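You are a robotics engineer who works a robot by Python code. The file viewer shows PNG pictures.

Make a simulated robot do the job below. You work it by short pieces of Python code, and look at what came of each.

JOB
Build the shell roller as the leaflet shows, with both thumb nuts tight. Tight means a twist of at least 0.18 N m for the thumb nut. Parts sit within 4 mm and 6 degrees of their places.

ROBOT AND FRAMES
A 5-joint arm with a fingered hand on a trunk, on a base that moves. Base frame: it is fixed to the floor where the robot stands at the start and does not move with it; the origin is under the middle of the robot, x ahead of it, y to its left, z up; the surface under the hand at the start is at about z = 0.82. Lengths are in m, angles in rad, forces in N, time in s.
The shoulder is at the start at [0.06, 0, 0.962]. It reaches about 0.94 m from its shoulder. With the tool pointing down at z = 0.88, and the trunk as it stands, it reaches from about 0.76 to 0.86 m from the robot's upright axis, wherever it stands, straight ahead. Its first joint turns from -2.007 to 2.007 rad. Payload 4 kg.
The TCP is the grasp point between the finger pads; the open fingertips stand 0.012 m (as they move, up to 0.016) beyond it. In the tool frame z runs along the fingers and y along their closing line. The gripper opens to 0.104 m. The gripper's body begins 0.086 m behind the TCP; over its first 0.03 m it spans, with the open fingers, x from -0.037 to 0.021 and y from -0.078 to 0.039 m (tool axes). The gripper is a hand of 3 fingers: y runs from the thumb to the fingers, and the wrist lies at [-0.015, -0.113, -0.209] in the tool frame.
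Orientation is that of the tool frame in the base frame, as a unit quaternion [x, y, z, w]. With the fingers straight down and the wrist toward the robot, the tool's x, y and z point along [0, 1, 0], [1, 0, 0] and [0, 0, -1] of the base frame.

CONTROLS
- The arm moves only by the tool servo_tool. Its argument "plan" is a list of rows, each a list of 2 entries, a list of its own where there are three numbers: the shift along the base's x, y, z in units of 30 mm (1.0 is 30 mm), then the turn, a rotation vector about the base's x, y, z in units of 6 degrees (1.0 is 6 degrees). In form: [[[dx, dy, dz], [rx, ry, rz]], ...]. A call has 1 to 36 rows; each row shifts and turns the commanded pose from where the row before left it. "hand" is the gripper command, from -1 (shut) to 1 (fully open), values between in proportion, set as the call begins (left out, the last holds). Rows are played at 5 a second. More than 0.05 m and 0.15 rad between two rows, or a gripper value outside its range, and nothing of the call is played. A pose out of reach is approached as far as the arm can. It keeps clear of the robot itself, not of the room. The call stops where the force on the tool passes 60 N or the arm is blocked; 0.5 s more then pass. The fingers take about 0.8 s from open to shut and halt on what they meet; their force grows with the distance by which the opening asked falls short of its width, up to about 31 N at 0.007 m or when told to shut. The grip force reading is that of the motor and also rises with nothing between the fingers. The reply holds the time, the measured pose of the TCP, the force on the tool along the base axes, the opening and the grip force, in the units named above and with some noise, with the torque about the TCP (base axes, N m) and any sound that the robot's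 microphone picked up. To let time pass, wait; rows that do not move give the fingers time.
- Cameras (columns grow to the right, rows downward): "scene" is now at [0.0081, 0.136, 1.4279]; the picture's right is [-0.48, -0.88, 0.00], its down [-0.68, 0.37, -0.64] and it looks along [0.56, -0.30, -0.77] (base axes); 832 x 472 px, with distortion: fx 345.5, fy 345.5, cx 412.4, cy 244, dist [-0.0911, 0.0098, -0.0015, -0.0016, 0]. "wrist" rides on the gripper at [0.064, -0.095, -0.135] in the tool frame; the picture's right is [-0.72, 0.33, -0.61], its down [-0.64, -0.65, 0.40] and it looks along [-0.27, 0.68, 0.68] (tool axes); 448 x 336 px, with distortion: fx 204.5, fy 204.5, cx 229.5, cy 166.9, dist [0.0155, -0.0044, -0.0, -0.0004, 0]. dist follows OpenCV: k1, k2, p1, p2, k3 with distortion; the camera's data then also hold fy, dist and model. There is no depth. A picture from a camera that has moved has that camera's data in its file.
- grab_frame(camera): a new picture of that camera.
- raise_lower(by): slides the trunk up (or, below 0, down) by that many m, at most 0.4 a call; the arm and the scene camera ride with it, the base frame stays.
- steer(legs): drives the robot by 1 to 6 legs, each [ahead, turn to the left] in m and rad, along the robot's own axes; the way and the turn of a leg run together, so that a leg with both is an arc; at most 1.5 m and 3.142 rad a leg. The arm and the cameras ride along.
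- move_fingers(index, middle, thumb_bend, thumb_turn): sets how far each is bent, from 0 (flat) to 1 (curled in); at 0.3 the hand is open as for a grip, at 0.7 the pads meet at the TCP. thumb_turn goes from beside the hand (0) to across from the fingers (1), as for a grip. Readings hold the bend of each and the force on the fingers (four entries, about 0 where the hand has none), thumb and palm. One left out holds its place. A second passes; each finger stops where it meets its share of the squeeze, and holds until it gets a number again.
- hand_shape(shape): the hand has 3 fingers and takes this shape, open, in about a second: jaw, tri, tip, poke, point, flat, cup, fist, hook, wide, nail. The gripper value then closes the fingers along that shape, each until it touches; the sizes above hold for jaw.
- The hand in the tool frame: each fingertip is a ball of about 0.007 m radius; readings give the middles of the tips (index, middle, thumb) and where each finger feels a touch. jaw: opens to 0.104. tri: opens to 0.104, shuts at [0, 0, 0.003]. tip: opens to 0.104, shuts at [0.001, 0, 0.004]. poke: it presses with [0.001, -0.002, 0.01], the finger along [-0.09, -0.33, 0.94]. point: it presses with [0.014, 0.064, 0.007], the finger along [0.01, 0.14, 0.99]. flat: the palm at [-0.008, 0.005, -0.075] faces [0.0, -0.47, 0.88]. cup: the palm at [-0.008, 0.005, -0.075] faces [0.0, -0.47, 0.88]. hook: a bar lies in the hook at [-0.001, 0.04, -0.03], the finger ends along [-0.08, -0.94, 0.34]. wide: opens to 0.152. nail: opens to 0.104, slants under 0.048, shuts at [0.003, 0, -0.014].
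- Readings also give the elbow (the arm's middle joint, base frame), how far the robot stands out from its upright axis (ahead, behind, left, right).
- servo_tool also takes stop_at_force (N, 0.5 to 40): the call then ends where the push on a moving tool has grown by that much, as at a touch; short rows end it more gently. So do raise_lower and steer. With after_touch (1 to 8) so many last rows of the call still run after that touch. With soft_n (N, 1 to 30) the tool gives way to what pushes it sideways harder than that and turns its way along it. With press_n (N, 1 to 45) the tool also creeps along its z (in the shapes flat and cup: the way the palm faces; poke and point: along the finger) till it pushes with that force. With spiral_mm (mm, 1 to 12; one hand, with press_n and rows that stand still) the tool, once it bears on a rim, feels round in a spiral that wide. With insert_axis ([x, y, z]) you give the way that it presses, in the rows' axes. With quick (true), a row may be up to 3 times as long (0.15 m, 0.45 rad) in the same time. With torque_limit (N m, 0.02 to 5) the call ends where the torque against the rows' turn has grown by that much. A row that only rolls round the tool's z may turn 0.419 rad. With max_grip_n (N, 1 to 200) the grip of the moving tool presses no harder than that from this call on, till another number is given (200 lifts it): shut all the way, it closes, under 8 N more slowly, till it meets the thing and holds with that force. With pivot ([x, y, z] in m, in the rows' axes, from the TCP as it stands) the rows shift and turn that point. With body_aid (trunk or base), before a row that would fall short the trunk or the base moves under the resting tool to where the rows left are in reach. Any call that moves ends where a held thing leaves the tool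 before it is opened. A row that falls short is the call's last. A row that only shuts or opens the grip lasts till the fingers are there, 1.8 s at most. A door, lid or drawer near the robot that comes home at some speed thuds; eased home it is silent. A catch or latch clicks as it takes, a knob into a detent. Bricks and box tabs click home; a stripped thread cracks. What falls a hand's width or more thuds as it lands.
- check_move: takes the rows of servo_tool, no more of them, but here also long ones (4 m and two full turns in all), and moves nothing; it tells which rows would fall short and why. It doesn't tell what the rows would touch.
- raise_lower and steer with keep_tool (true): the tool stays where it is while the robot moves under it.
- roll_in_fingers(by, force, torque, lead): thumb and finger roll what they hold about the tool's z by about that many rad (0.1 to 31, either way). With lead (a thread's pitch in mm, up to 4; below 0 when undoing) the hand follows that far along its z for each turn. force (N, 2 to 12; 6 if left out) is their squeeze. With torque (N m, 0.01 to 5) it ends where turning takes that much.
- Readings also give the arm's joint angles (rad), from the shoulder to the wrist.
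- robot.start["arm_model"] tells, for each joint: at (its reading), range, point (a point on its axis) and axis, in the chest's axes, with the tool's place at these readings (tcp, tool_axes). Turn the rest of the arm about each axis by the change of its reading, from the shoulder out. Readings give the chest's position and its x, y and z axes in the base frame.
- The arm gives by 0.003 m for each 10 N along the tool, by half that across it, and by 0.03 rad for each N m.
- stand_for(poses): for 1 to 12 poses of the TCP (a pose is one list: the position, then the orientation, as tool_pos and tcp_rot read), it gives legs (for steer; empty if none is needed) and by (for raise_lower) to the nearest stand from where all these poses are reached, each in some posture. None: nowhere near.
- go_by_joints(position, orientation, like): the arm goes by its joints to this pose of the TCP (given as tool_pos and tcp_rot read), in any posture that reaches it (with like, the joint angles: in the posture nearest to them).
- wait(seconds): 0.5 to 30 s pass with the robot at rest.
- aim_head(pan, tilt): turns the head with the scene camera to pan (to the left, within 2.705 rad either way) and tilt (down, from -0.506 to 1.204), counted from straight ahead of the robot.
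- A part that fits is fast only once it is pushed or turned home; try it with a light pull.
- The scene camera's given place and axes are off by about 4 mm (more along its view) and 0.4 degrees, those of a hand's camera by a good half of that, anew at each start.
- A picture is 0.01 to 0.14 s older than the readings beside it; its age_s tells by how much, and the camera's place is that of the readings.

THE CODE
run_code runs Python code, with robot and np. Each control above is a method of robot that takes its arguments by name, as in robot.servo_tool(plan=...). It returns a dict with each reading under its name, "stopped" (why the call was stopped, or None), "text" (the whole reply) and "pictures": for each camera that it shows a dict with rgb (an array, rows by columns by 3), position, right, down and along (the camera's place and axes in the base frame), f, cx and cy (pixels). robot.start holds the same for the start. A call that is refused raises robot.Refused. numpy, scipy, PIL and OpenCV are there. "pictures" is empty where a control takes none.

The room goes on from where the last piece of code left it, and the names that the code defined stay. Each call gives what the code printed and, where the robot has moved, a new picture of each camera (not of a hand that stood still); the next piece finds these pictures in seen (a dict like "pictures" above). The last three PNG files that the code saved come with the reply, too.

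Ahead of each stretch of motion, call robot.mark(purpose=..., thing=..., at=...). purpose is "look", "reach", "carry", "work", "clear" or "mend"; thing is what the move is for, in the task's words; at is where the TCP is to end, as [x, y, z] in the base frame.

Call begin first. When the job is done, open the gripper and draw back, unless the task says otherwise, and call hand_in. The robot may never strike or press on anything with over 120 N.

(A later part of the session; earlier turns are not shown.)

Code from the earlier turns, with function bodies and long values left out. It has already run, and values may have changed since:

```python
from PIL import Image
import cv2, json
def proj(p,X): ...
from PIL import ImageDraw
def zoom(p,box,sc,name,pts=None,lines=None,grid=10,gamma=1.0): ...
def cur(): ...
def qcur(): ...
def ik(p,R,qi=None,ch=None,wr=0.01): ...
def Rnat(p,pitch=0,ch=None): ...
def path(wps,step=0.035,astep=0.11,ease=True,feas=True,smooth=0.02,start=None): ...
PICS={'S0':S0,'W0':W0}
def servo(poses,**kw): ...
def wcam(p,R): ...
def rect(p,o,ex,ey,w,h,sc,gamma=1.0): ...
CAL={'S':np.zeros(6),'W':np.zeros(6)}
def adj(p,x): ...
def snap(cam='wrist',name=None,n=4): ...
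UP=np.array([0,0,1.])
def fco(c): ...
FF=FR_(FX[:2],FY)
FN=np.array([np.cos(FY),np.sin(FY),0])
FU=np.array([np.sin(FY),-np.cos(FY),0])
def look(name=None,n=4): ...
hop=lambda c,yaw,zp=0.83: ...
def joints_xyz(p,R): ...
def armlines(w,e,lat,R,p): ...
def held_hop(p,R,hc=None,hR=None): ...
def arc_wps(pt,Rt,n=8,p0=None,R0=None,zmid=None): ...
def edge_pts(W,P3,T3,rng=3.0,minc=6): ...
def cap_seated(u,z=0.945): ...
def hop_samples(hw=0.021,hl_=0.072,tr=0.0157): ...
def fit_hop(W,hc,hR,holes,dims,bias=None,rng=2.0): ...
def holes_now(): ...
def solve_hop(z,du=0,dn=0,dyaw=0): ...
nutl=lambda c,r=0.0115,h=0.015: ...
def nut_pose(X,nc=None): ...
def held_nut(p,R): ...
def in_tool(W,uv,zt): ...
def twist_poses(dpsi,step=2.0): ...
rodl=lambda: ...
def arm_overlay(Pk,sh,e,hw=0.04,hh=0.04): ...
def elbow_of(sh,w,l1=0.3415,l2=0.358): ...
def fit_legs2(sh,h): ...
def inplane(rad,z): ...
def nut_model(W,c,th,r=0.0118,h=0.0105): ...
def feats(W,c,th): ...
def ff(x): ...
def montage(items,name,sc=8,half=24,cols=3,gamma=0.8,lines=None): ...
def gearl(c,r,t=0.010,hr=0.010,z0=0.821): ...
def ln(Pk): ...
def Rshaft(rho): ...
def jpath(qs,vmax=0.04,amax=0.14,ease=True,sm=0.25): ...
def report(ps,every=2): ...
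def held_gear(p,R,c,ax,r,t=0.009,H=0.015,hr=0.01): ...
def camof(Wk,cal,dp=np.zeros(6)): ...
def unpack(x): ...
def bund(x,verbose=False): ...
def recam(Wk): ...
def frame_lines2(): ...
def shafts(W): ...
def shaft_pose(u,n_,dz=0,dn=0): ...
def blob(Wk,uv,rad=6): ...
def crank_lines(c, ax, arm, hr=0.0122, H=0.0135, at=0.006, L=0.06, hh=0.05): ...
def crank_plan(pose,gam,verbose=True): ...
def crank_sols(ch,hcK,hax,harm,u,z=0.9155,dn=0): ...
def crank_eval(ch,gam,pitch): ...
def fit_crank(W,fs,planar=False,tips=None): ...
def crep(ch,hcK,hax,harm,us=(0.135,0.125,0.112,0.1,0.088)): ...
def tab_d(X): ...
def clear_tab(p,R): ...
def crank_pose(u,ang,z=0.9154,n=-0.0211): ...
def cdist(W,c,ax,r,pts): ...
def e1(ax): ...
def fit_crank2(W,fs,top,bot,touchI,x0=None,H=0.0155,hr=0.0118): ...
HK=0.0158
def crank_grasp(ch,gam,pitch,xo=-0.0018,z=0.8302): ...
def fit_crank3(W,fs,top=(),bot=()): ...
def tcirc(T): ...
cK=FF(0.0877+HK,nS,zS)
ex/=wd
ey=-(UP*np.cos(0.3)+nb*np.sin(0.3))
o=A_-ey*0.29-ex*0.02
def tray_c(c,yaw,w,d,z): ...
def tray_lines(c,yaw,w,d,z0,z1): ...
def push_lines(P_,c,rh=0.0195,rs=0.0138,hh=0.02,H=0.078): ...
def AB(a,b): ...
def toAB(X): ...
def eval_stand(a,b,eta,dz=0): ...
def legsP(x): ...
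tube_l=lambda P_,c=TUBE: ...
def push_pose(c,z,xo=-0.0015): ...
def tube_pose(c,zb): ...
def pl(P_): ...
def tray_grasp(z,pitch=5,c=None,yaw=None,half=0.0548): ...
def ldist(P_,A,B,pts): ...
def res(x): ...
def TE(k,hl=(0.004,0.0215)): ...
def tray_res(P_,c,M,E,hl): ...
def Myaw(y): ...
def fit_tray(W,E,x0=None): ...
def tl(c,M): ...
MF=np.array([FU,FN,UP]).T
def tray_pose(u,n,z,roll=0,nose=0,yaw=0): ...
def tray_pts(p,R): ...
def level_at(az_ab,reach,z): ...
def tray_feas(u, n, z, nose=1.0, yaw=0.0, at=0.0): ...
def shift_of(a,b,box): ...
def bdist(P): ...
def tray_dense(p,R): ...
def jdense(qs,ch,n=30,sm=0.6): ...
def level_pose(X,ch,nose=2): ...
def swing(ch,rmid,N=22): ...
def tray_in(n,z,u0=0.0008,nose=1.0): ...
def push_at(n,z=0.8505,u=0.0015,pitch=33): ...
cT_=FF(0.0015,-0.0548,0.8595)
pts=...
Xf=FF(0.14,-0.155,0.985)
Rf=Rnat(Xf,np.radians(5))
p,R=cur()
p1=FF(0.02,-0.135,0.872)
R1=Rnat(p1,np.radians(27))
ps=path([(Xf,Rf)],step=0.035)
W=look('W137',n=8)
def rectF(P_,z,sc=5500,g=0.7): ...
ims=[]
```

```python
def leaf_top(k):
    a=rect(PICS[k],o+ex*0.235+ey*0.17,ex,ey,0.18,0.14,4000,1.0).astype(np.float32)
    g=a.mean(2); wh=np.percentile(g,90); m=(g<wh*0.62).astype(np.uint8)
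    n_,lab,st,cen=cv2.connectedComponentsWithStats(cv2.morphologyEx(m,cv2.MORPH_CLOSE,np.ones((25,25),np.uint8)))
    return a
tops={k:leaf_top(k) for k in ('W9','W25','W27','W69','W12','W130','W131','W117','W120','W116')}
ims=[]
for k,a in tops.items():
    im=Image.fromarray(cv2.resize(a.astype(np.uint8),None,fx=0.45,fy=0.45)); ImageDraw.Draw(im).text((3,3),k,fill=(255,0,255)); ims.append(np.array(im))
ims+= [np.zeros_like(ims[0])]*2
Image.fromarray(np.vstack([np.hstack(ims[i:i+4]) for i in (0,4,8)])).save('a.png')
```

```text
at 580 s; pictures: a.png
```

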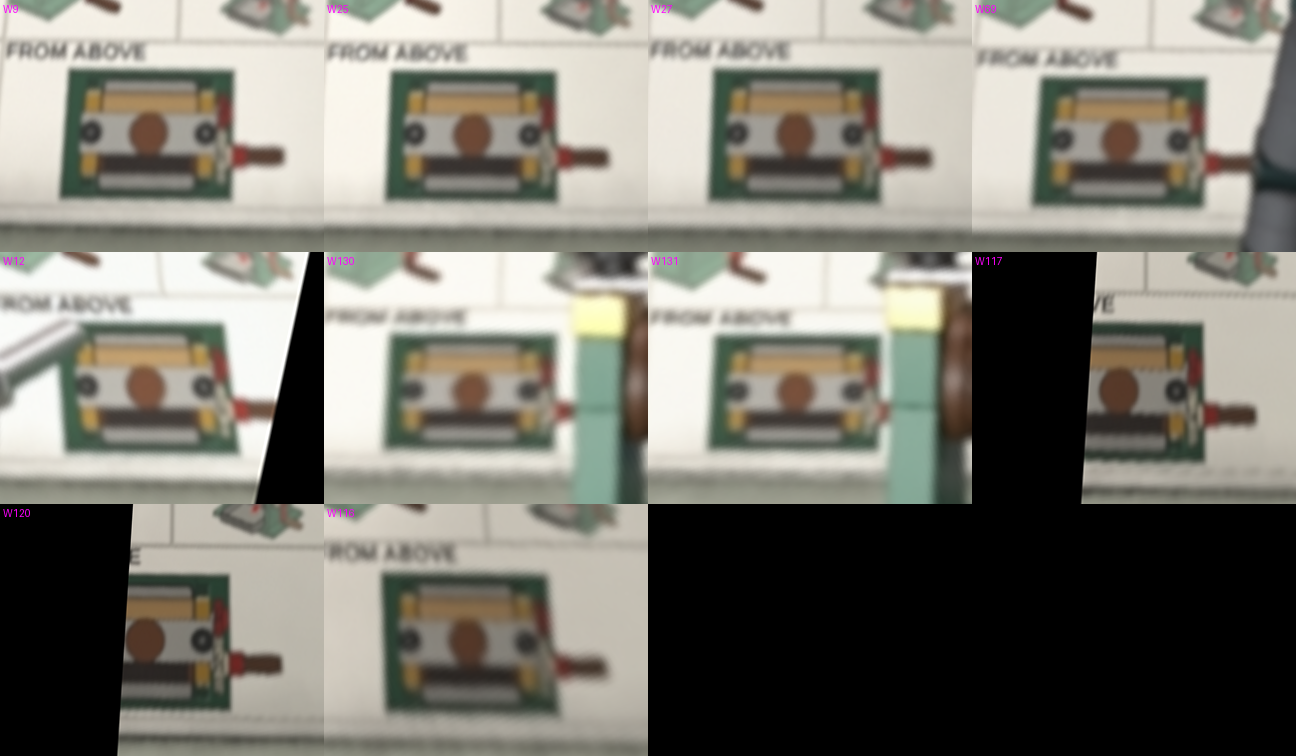

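```python
def base_quad(a,guess):
    g=a.mean(2); G_=np.array(guess,float); lines=[]
    for i in range(4):
        A,B=G_[i],G_[(i+1)%4]; d=(B-A)/np.linalg.norm(B-A); nn=np.array([d[1],-d[0]]); P=[]
        ts=np.r_[np.linspace(0.04,0.14,5),np.linspace(0.88,0.96,5)] if i==1 else np.linspace(0.05,0.95,25)
        for t in ts:
            s=np.arange(-14,14.1,0.5); Q=A+(B-A)*t+s[:,None]*nn; v=cv2.remap(g,Q[:,0:1].astype(np.float32),Q[:,1:2].astype(np.float32),cv2.INTER_LINEAR)[:,0]
            gr=np.clip(np.gradient(v),0,None)**3; P.append(A+(B-A)*t+nn*(gr@s)/gr.sum())
        P=np.array(P); c=P.mean(0); dd=np.linalg.svd(P-c)[2][0]; lines.append((c,dd))
    out=[]
    for i in range(4):
        (c1,d1),(c2,d2)=lines[i-1],lines[i]; t=np.linalg.solve(np.array([d1,-d2]).T,c2-c1); out.append(c1+d1*t[0])
    return np.array(out)
gs={'W9':[(69,70),(234,70),(231,199),(61,198)],'W25':[(67,71),(233,72),(233,201),(62,200)],'W27':[(66,70),(231,70),(233,201),(62,200)],'W69':[(69,77),(235,78),(233,207),(61,206)]}
SCl=6; dst=np.array([[20,20],[198,20],[198,147.2],[20,147.2]],np.float32)*SCl; acc=[]
for k,q_ in gs.items():
    Q=base_quad(tops[k],np.array(q_)/0.45); Q=base_quad(tops[k],Q); H=cv2.getPerspectiveTransform(Q.astype(np.float32),dst)
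    acc.append(cv2.warpPerspective(tops[k],H,(218*SCl,167*SCl),flags=cv2.INTER_CUBIC))
av=np.mean(acc,0); ref=av.mean(2).astype(np.float32)
extra=[]
for k,q_ in (('W117',[(128,71),(231,71),(232,209),(126,208)]),('W120',[(128,71),(230,71),(230,205),(126,205)])):
    pass
im=Image.fromarray(np.clip(255*(av/255)**0.8,0,255).astype(np.uint8)); d=ImageDraw.Draw(im)
for n in range(-65,70,5):
    y=(83.6-n)*SCl; d.line([(0,y),(25,y)],fill=(255,0,255)); d.text((28,y-5),str(n),fill=(255,0,255)); d.line([(109*SCl-8,y),(109*SCl+8,y)],fill=(255,0,255))
for u in range(-90,95,10):
    x=(109+u)*SCl; d.line([(x,0),(x,20)],fill=(255,0,255)); d.text((x-8,22),str(u),fill=(255,0,255))
im.save('a.png')
prof=av[:,(109-40)*SCl:(109+40)*SCl].mean((1,2)); nn_=83.6-np.arange(len(prof))/SCl; gr=np.gradient(prof)*SCl
from scipy.signal import find_peaks
pk,_=find_peaks(np.abs(gr),height=3); print([(round(nn_[i],1),round(gr[i],1)) for i in pk])
for nlo,nhi in ((-51,-45),(45,50)):
    prof=av[int((83.6-nhi)*SCl):int((83.6-nlo)*SCl)].mean((0,2)); uu=np.arange(len(prof))/SCl-109; gr=np.gradient(prof)*SCl; pk,_=find_peaks(np.abs(gr),height=3); print([(round(uu[i],1),round(gr[i],1)) for i in pk])
```

```text
[(np.float64(75.9), np.float32(3.5)), (np.float64(75.4), np.float32(3.7)), (np.float64(74.9), np.float32(3.9)), (np.float64(74.6), np.float32(4.0)), (np.float64(74.1), np.float32(4.2)), (np.float64(73.6), np.float32(4.0)), (np.float64(73.3), np.float32(3.8)), (np.float64(72.8), np.float32(3.4)), (np.float64(64.4), np.float32(-19.8)), (np.float64(63.9), np.float32(-20.4)), (np.float64(63.4), np.float32(-20.4)), (np.float64(63.1), np.float32(-20.2)), (np.float64(62.6), np.float32(-19.8)), (np.float64(52.4), np.float32(10.5)), (np.float64(51.9), np.float32(10.7)), (np.float64(51.4), np.float32(10.6)),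 (np.float64(51.1), np.float32(10.4)), (np.float64(50.6), np.float32(9.9)), (np.float64(43.3), np.float32(-4.3)), (np.float64(42.9), np.float32(-4.4)), (np.float64(42.4), np.float32(-4.2)), (np.float64(-19.1), np.float32(-8.0)), (np.float64(-19.9), np.float32(-9.0)), (np.float64(-20.4), np.float32(-9.3)), (np.float64(-20.7), np.float32(-9.4)), (np.float64(-21.2), np.float32(-9.5)), (np.float64(-21.6), np.float32(-9.4)), (np.float64(-22.1), np.float32(-9.2)), (np.float64(-39.1), np.float32(9.3)), (np.float64(-39.4), np.float32(9.5)), (np.float64(-39.9), np.float32(9.6)), (np.float64(-40.2), np.float32(9.5)), (np.float64(-40.7), np.float32(9.5)), (np.float64(-53.6), np.float32(-9.2)), (np.float64(-53.9), np.float32(-9.2)), (np.float64(-62.9), np.float32(15.5)), (np.float64(-63.2), np.float32(15.5)), (np.float64(-63.7), np.float32(15.4))]
[(np.float64(-92.3), np.float32(-12.7)), (np.float64(-91.8), np.float32(-14.4)), (np.float64(-91.3), np.float32(-15.9)), (np.float64(-90.8), np.float32(-16.8)), (np.float64(-90.5), np.float32(-18.0)), (np.float64(-90.0), np.float32(-19.6)), (np.float64(-89.5), np.float32(-20.5)), (np.float64(-89.0), np.float32(-21.1)), (np.float64(-88.7), np.float32(-21.3)), (np.float64(-88.2), np.float32(-20.6)), (np.float64(-87.7), np.float32(-19.2)), (np.float64(-87.2), np.float32(-17.4)), (np.float64(-85.8), np.float32(-12.5)), (np.float64(-50.2), np.float32(7.2)), (np.float64(-49.7), np.float32(7.5)), (np.float64(-48.8), np.float32(8.5)), (np.float64(-48.3), np.float32(8.5)), (np.float64(-47.8), np.float32(8.5)), (np.float64(-47.5), np.float32(8.2)), (np.float64(-47.0), np.float32(7.8)), (np.float64(-46.5), np.float32(7.3)), (np.float64(-46.0), np.float32(6.3)), (np.float64(45.5), np.float32(-5.2)), (np.float64(47.7), np.float32(-8.2)), (np.float64(48.7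), np.float32(-8.8)), (np.float64(49.5), np.float32(-8.8)), (np.float64(50.5), np.float32(-8.0)), (np.float64(71.5), np.float32(3.9)), (np.float64(71.8), np.float32(3.9)), (np.float64(72.2), np.float32(3.9)), (np.float64(73.2), np.float32(4.0)), (np.float64(73.8), np.float32(3.7)), (np.float64(79.7), np.float32(-3.0)), (np.float64(80.7), np.float32(-3.6)), (np.float64(81.2), np.float32(-3.7)), (np.float64(86.3), np.float32(13.1)), (np.float64(86.7), np.float32(14.1)), (np.float64(87.7), np.float32(18.0)), (np.float64(88.2), np.float32(17.6)), (np.float64(88.5), np.float32(18.0)), (np.float64(89.0), np.float32(18.4)), (np.float64(89.5), np.float32(18.4)), (np.float64(90.0), np.float32(17.9)), (np.float64(90.5), np.float32(16.4)), (np.float64(90.8), np.float32(16.3)), (np.float64(91.3), np.float32(15.3)), (np.float64(91.8), np.float32(13.5)), (np.float64(92.7), np.float32(10.6)), (np.float64(93.2), np.float32(9.4)), (np.float64(93.7), np.float32(7.9)), (np.float64(94.2), np.float32(6.6)), (np.float64(95.5), np.float32(3.3))]
[(np.float64(-92.8), np.float32(-11.4)), (np.float64(-91.8), np.float32(-14.4)), (np.float64(-90.8), np.float32(-18.3)), (np.float64(-90.3), np.float32(-21.3)), (np.float64(-90.0), np.float32(-22.1)), (np.float64(-89.5), np.float32(-23.1)), (np.float64(-89.0), np.float32(-22.7)), (np.float64(-88.5), np.float32(-23.4)), (np.float64(-88.0), np.float32(-22.0)), (np.float64(-87.5), np.float32(-20.6)), (np.float64(-87.0), np.float32(-18.8)), (np.float64(-49.8), np.float32(7.4)), (np.float64(-49.3), np.float32(8.0)), (np.float64(-48.8), np.float32(8.6)), (np.float64(-48.3), np.float32(8.6)), (np.float64(-47.8), np.float32(8.9)), (np.float64(-46.8), np.float32(7.7)), (np.float64(-46.5), np.float32(7.2)), (np.float64(-46.0), np.float32(5.9)), (np.float64(-45.5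), np.float32(5.4)), (np.float64(43.8), np.float32(-3.5)), (np.float64(44.2), np.float32(-3.7)), (np.float64(44.7), np.float32(-4.5)), (np.float64(45.2), np.float32(-5.0)), (np.float64(45.7), np.float32(-6.0)), (np.float64(46.2), np.float32(-6.9)), (np.float64(46.7), np.float32(-7.6)), (np.float64(47.2), np.float32(-7.7)), (np.float64(47.7), np.float32(-8.4)), (np.float64(48.0), np.float32(-8.7)), (np.float64(48.5), np.float32(-8.6)), (np.float64(49.0), np.float32(-8.7)), (np.float64(49.5), np.float32(-8.1)), (np.float64(50.0), np.float32(-8.4)), (np.float64(50.5), np.float32(-7.7)), (np.float64(51.0), np.float32(-7.2)), (np.float64(51.8), np.float32(-5.2)), (np.float64(83.2), np.float32(3.9)), (np.float64(85.2), np.float32(10.6)), (np.float64(86.0), np.float32(15.0)), (np.float64(86.5), np.float32(16.4)), (np.float64(87.0), np.float32(17.7)), (np.float64(87.5), np.float32(18.8)), (np.float64(88.0), np.float32(18.7)), (np.float64(88.5), np.float32(19.4)), (np.float64(88.8), np.float32(19.9)), (np.float64(89.3), np.float32(19.4)), (np.float64(89.8), np.float32(19.4)), (np.float64(90.3), np.float32(18.8)), (np.float64(90.8), np.float32(17.1)), (np.float64(91.3), np.float32(15.5)), (np.float64(91.8), np.float32(14.2)), (np.float64(92.7), np.float32(11.6)), (np.float64(93.2), np.float32(10.4)), (np.float64(93.7), np.float32(8.9)), (np.float64(94.2), np.float32(7.2)), (np.float64(94.7), np.float32(5.6))]
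at 580 s; pictures: a.png
```

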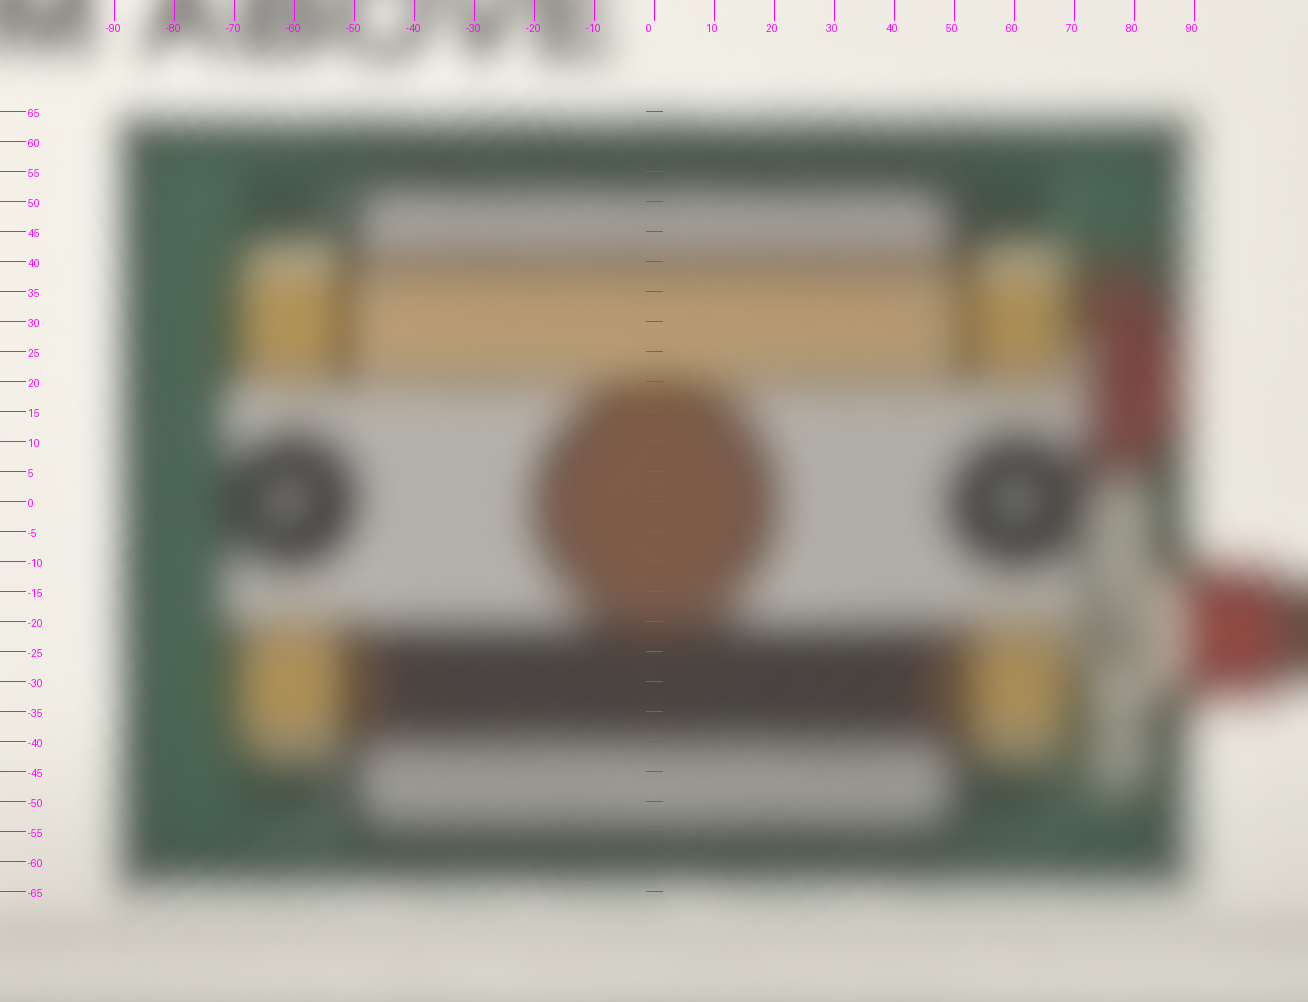

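```python
ims=[]
for k in ('W136','W137'):
    im=Image.fromarray(rect(PICS[k],FF(-0.09,-0.054,0.875),FU,-UP,0.18,0.06,7000,0.6)); d=ImageDraw.Draw(im)
    for u in np.arange(-0.085,0.09,0.005): x=(u+0.09)*7000; d.line([(x,0),(x,10)],fill=(255,0,255)); d.text((x-8,12),'%d'%round(u*1000),fill=(255,0,255))
    for z in np.arange(0.82,0.875,0.005): y=(0.875-z)*7000; d.line([(0,y),(10,y)],fill=(255,0,255)); d.text((12,y-5),'%d'%round(z*1000),fill=(255,0,255))
    ims.append(np.array(im))
Image.fromarray(np.vstack(ims)).save('a.png')
X=FF(0,0.058,0.838); sc=[]
for k,P_ in PICS.items():
    v=X-np.array(P_['position']); d=v@np.array(P_['along'])
    if d>0.6*np.linalg.norm(v):
        uv=proj(P_,X[None])[0]; h,w=np.asarray(P_['rgb']).shape[:2]
        if 0<uv[0]<w and 0<uv[1]<h: sc.append((round(P_['f']/np.linalg.norm(v)),k,np.round(uv).tolist(),np.round(fco(np.array(P_['position'])),2).tolist()))
print([s for s in sorted(sc,reverse=True) if int(''.join(c for c in s[1] if c.isdigit()))<30 and s[1][0]=='W'])
```

```text
[(776, 'W8', [182.0, 218.0], [-0.05, -0.09, 1.05]), (736, 'W7', [177.0, 226.0], [-0.05, -0.09, 1.06]), (721, 'W5', [169.0, 226.0], [-0.05, -0.1, 1.07]), (720, 'W4', [163.0, 234.0], [-0.05, -0.1, 1.07]), (717, 'W18', [155.0, 251.0], [-0.04, -0.19, 0.98]), (715, 'W17', [157.0, 253.0], [-0.04, -0.19, 0.98]), (711, 'W6', [171.0, 227.0], [-0.05, -0.1, 1.08]), (708, 'W16', [153.0, 258.0], [-0.04, -0.19, 0.98]), (702, 'W15', [149.0, 258.0], [-0.04, -0.19, 0.99]), (688, 'W19', [150.0, 257.0], [-0.04, -0.2, 0.99]), (687, 'W14', [144.0, 266.0], [-0.04, -0.19, 1.0]), (683, 'W21', [133.0, 146.0], [0.02, -0.15, 1.05]), (666, 'W26', [236.0, 222.0], [-0.1, -0.09, 1.08]), (628, 'W9', [158.0, 242.0], [-0.05, -0.09, 1.12]), (618, 'W20', [107.0, 179.0], [0.02, -0.12, 1.12]), (611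, 'W25', [224.0, 228.0], [-0.1, -0.09, 1.12]), (597, 'W13', [134.0, 195.0], [-0.01, -0.11, 1.14]), (581, 'W1', [162.0, 207.0], [-0.04, -0.09, 1.15]), (551, 'W27', [212.0, 235.0], [-0.11, -0.09, 1.16]), (481, 'W3', [425.0, 313.0], [-0.36, -0.05, 1.03]), (452, 'W10', [400.0, 262.0], [-0.34, -0.11, 1.08]), (432, 'W2', [357.0, 268.0], [-0.37, -0.06, 1.11])]
at 580 s; pictures: a.png
```

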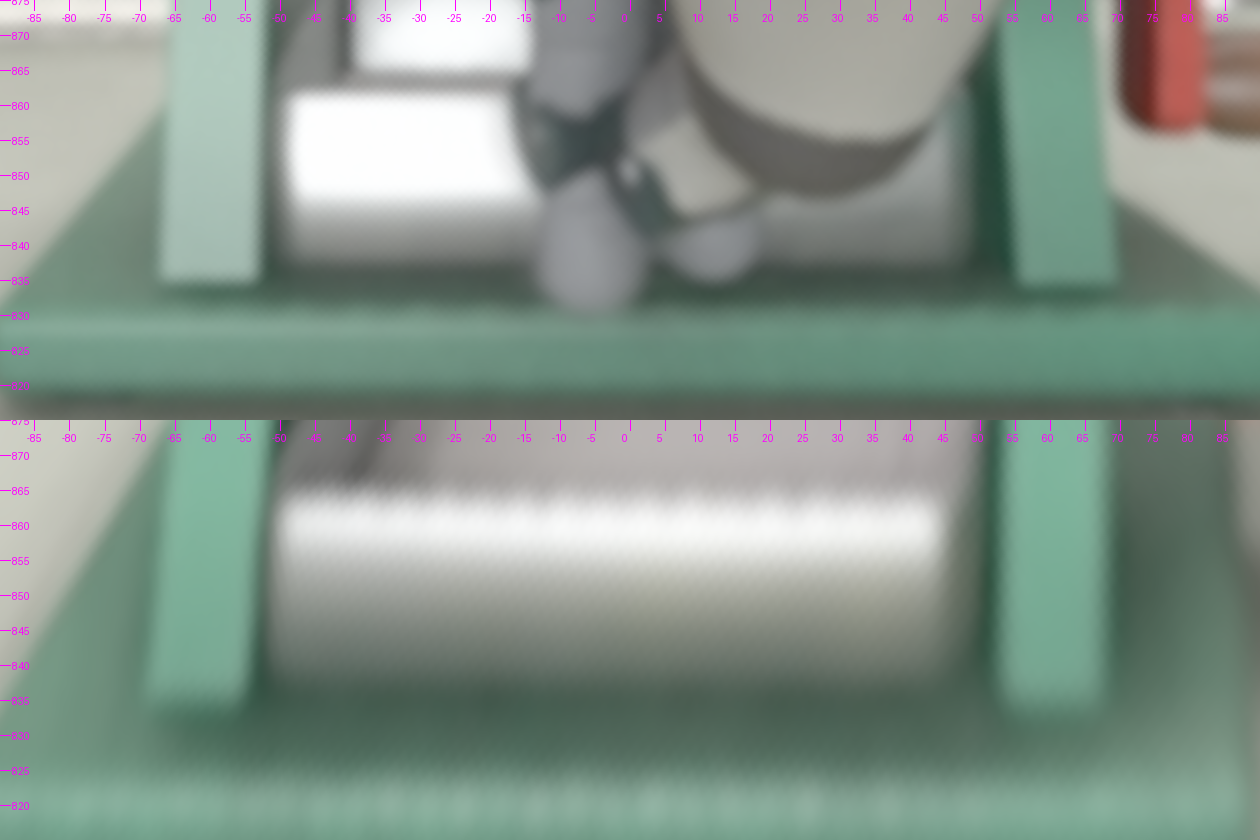

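Request:
hand_in()

```text
Handed in.
```

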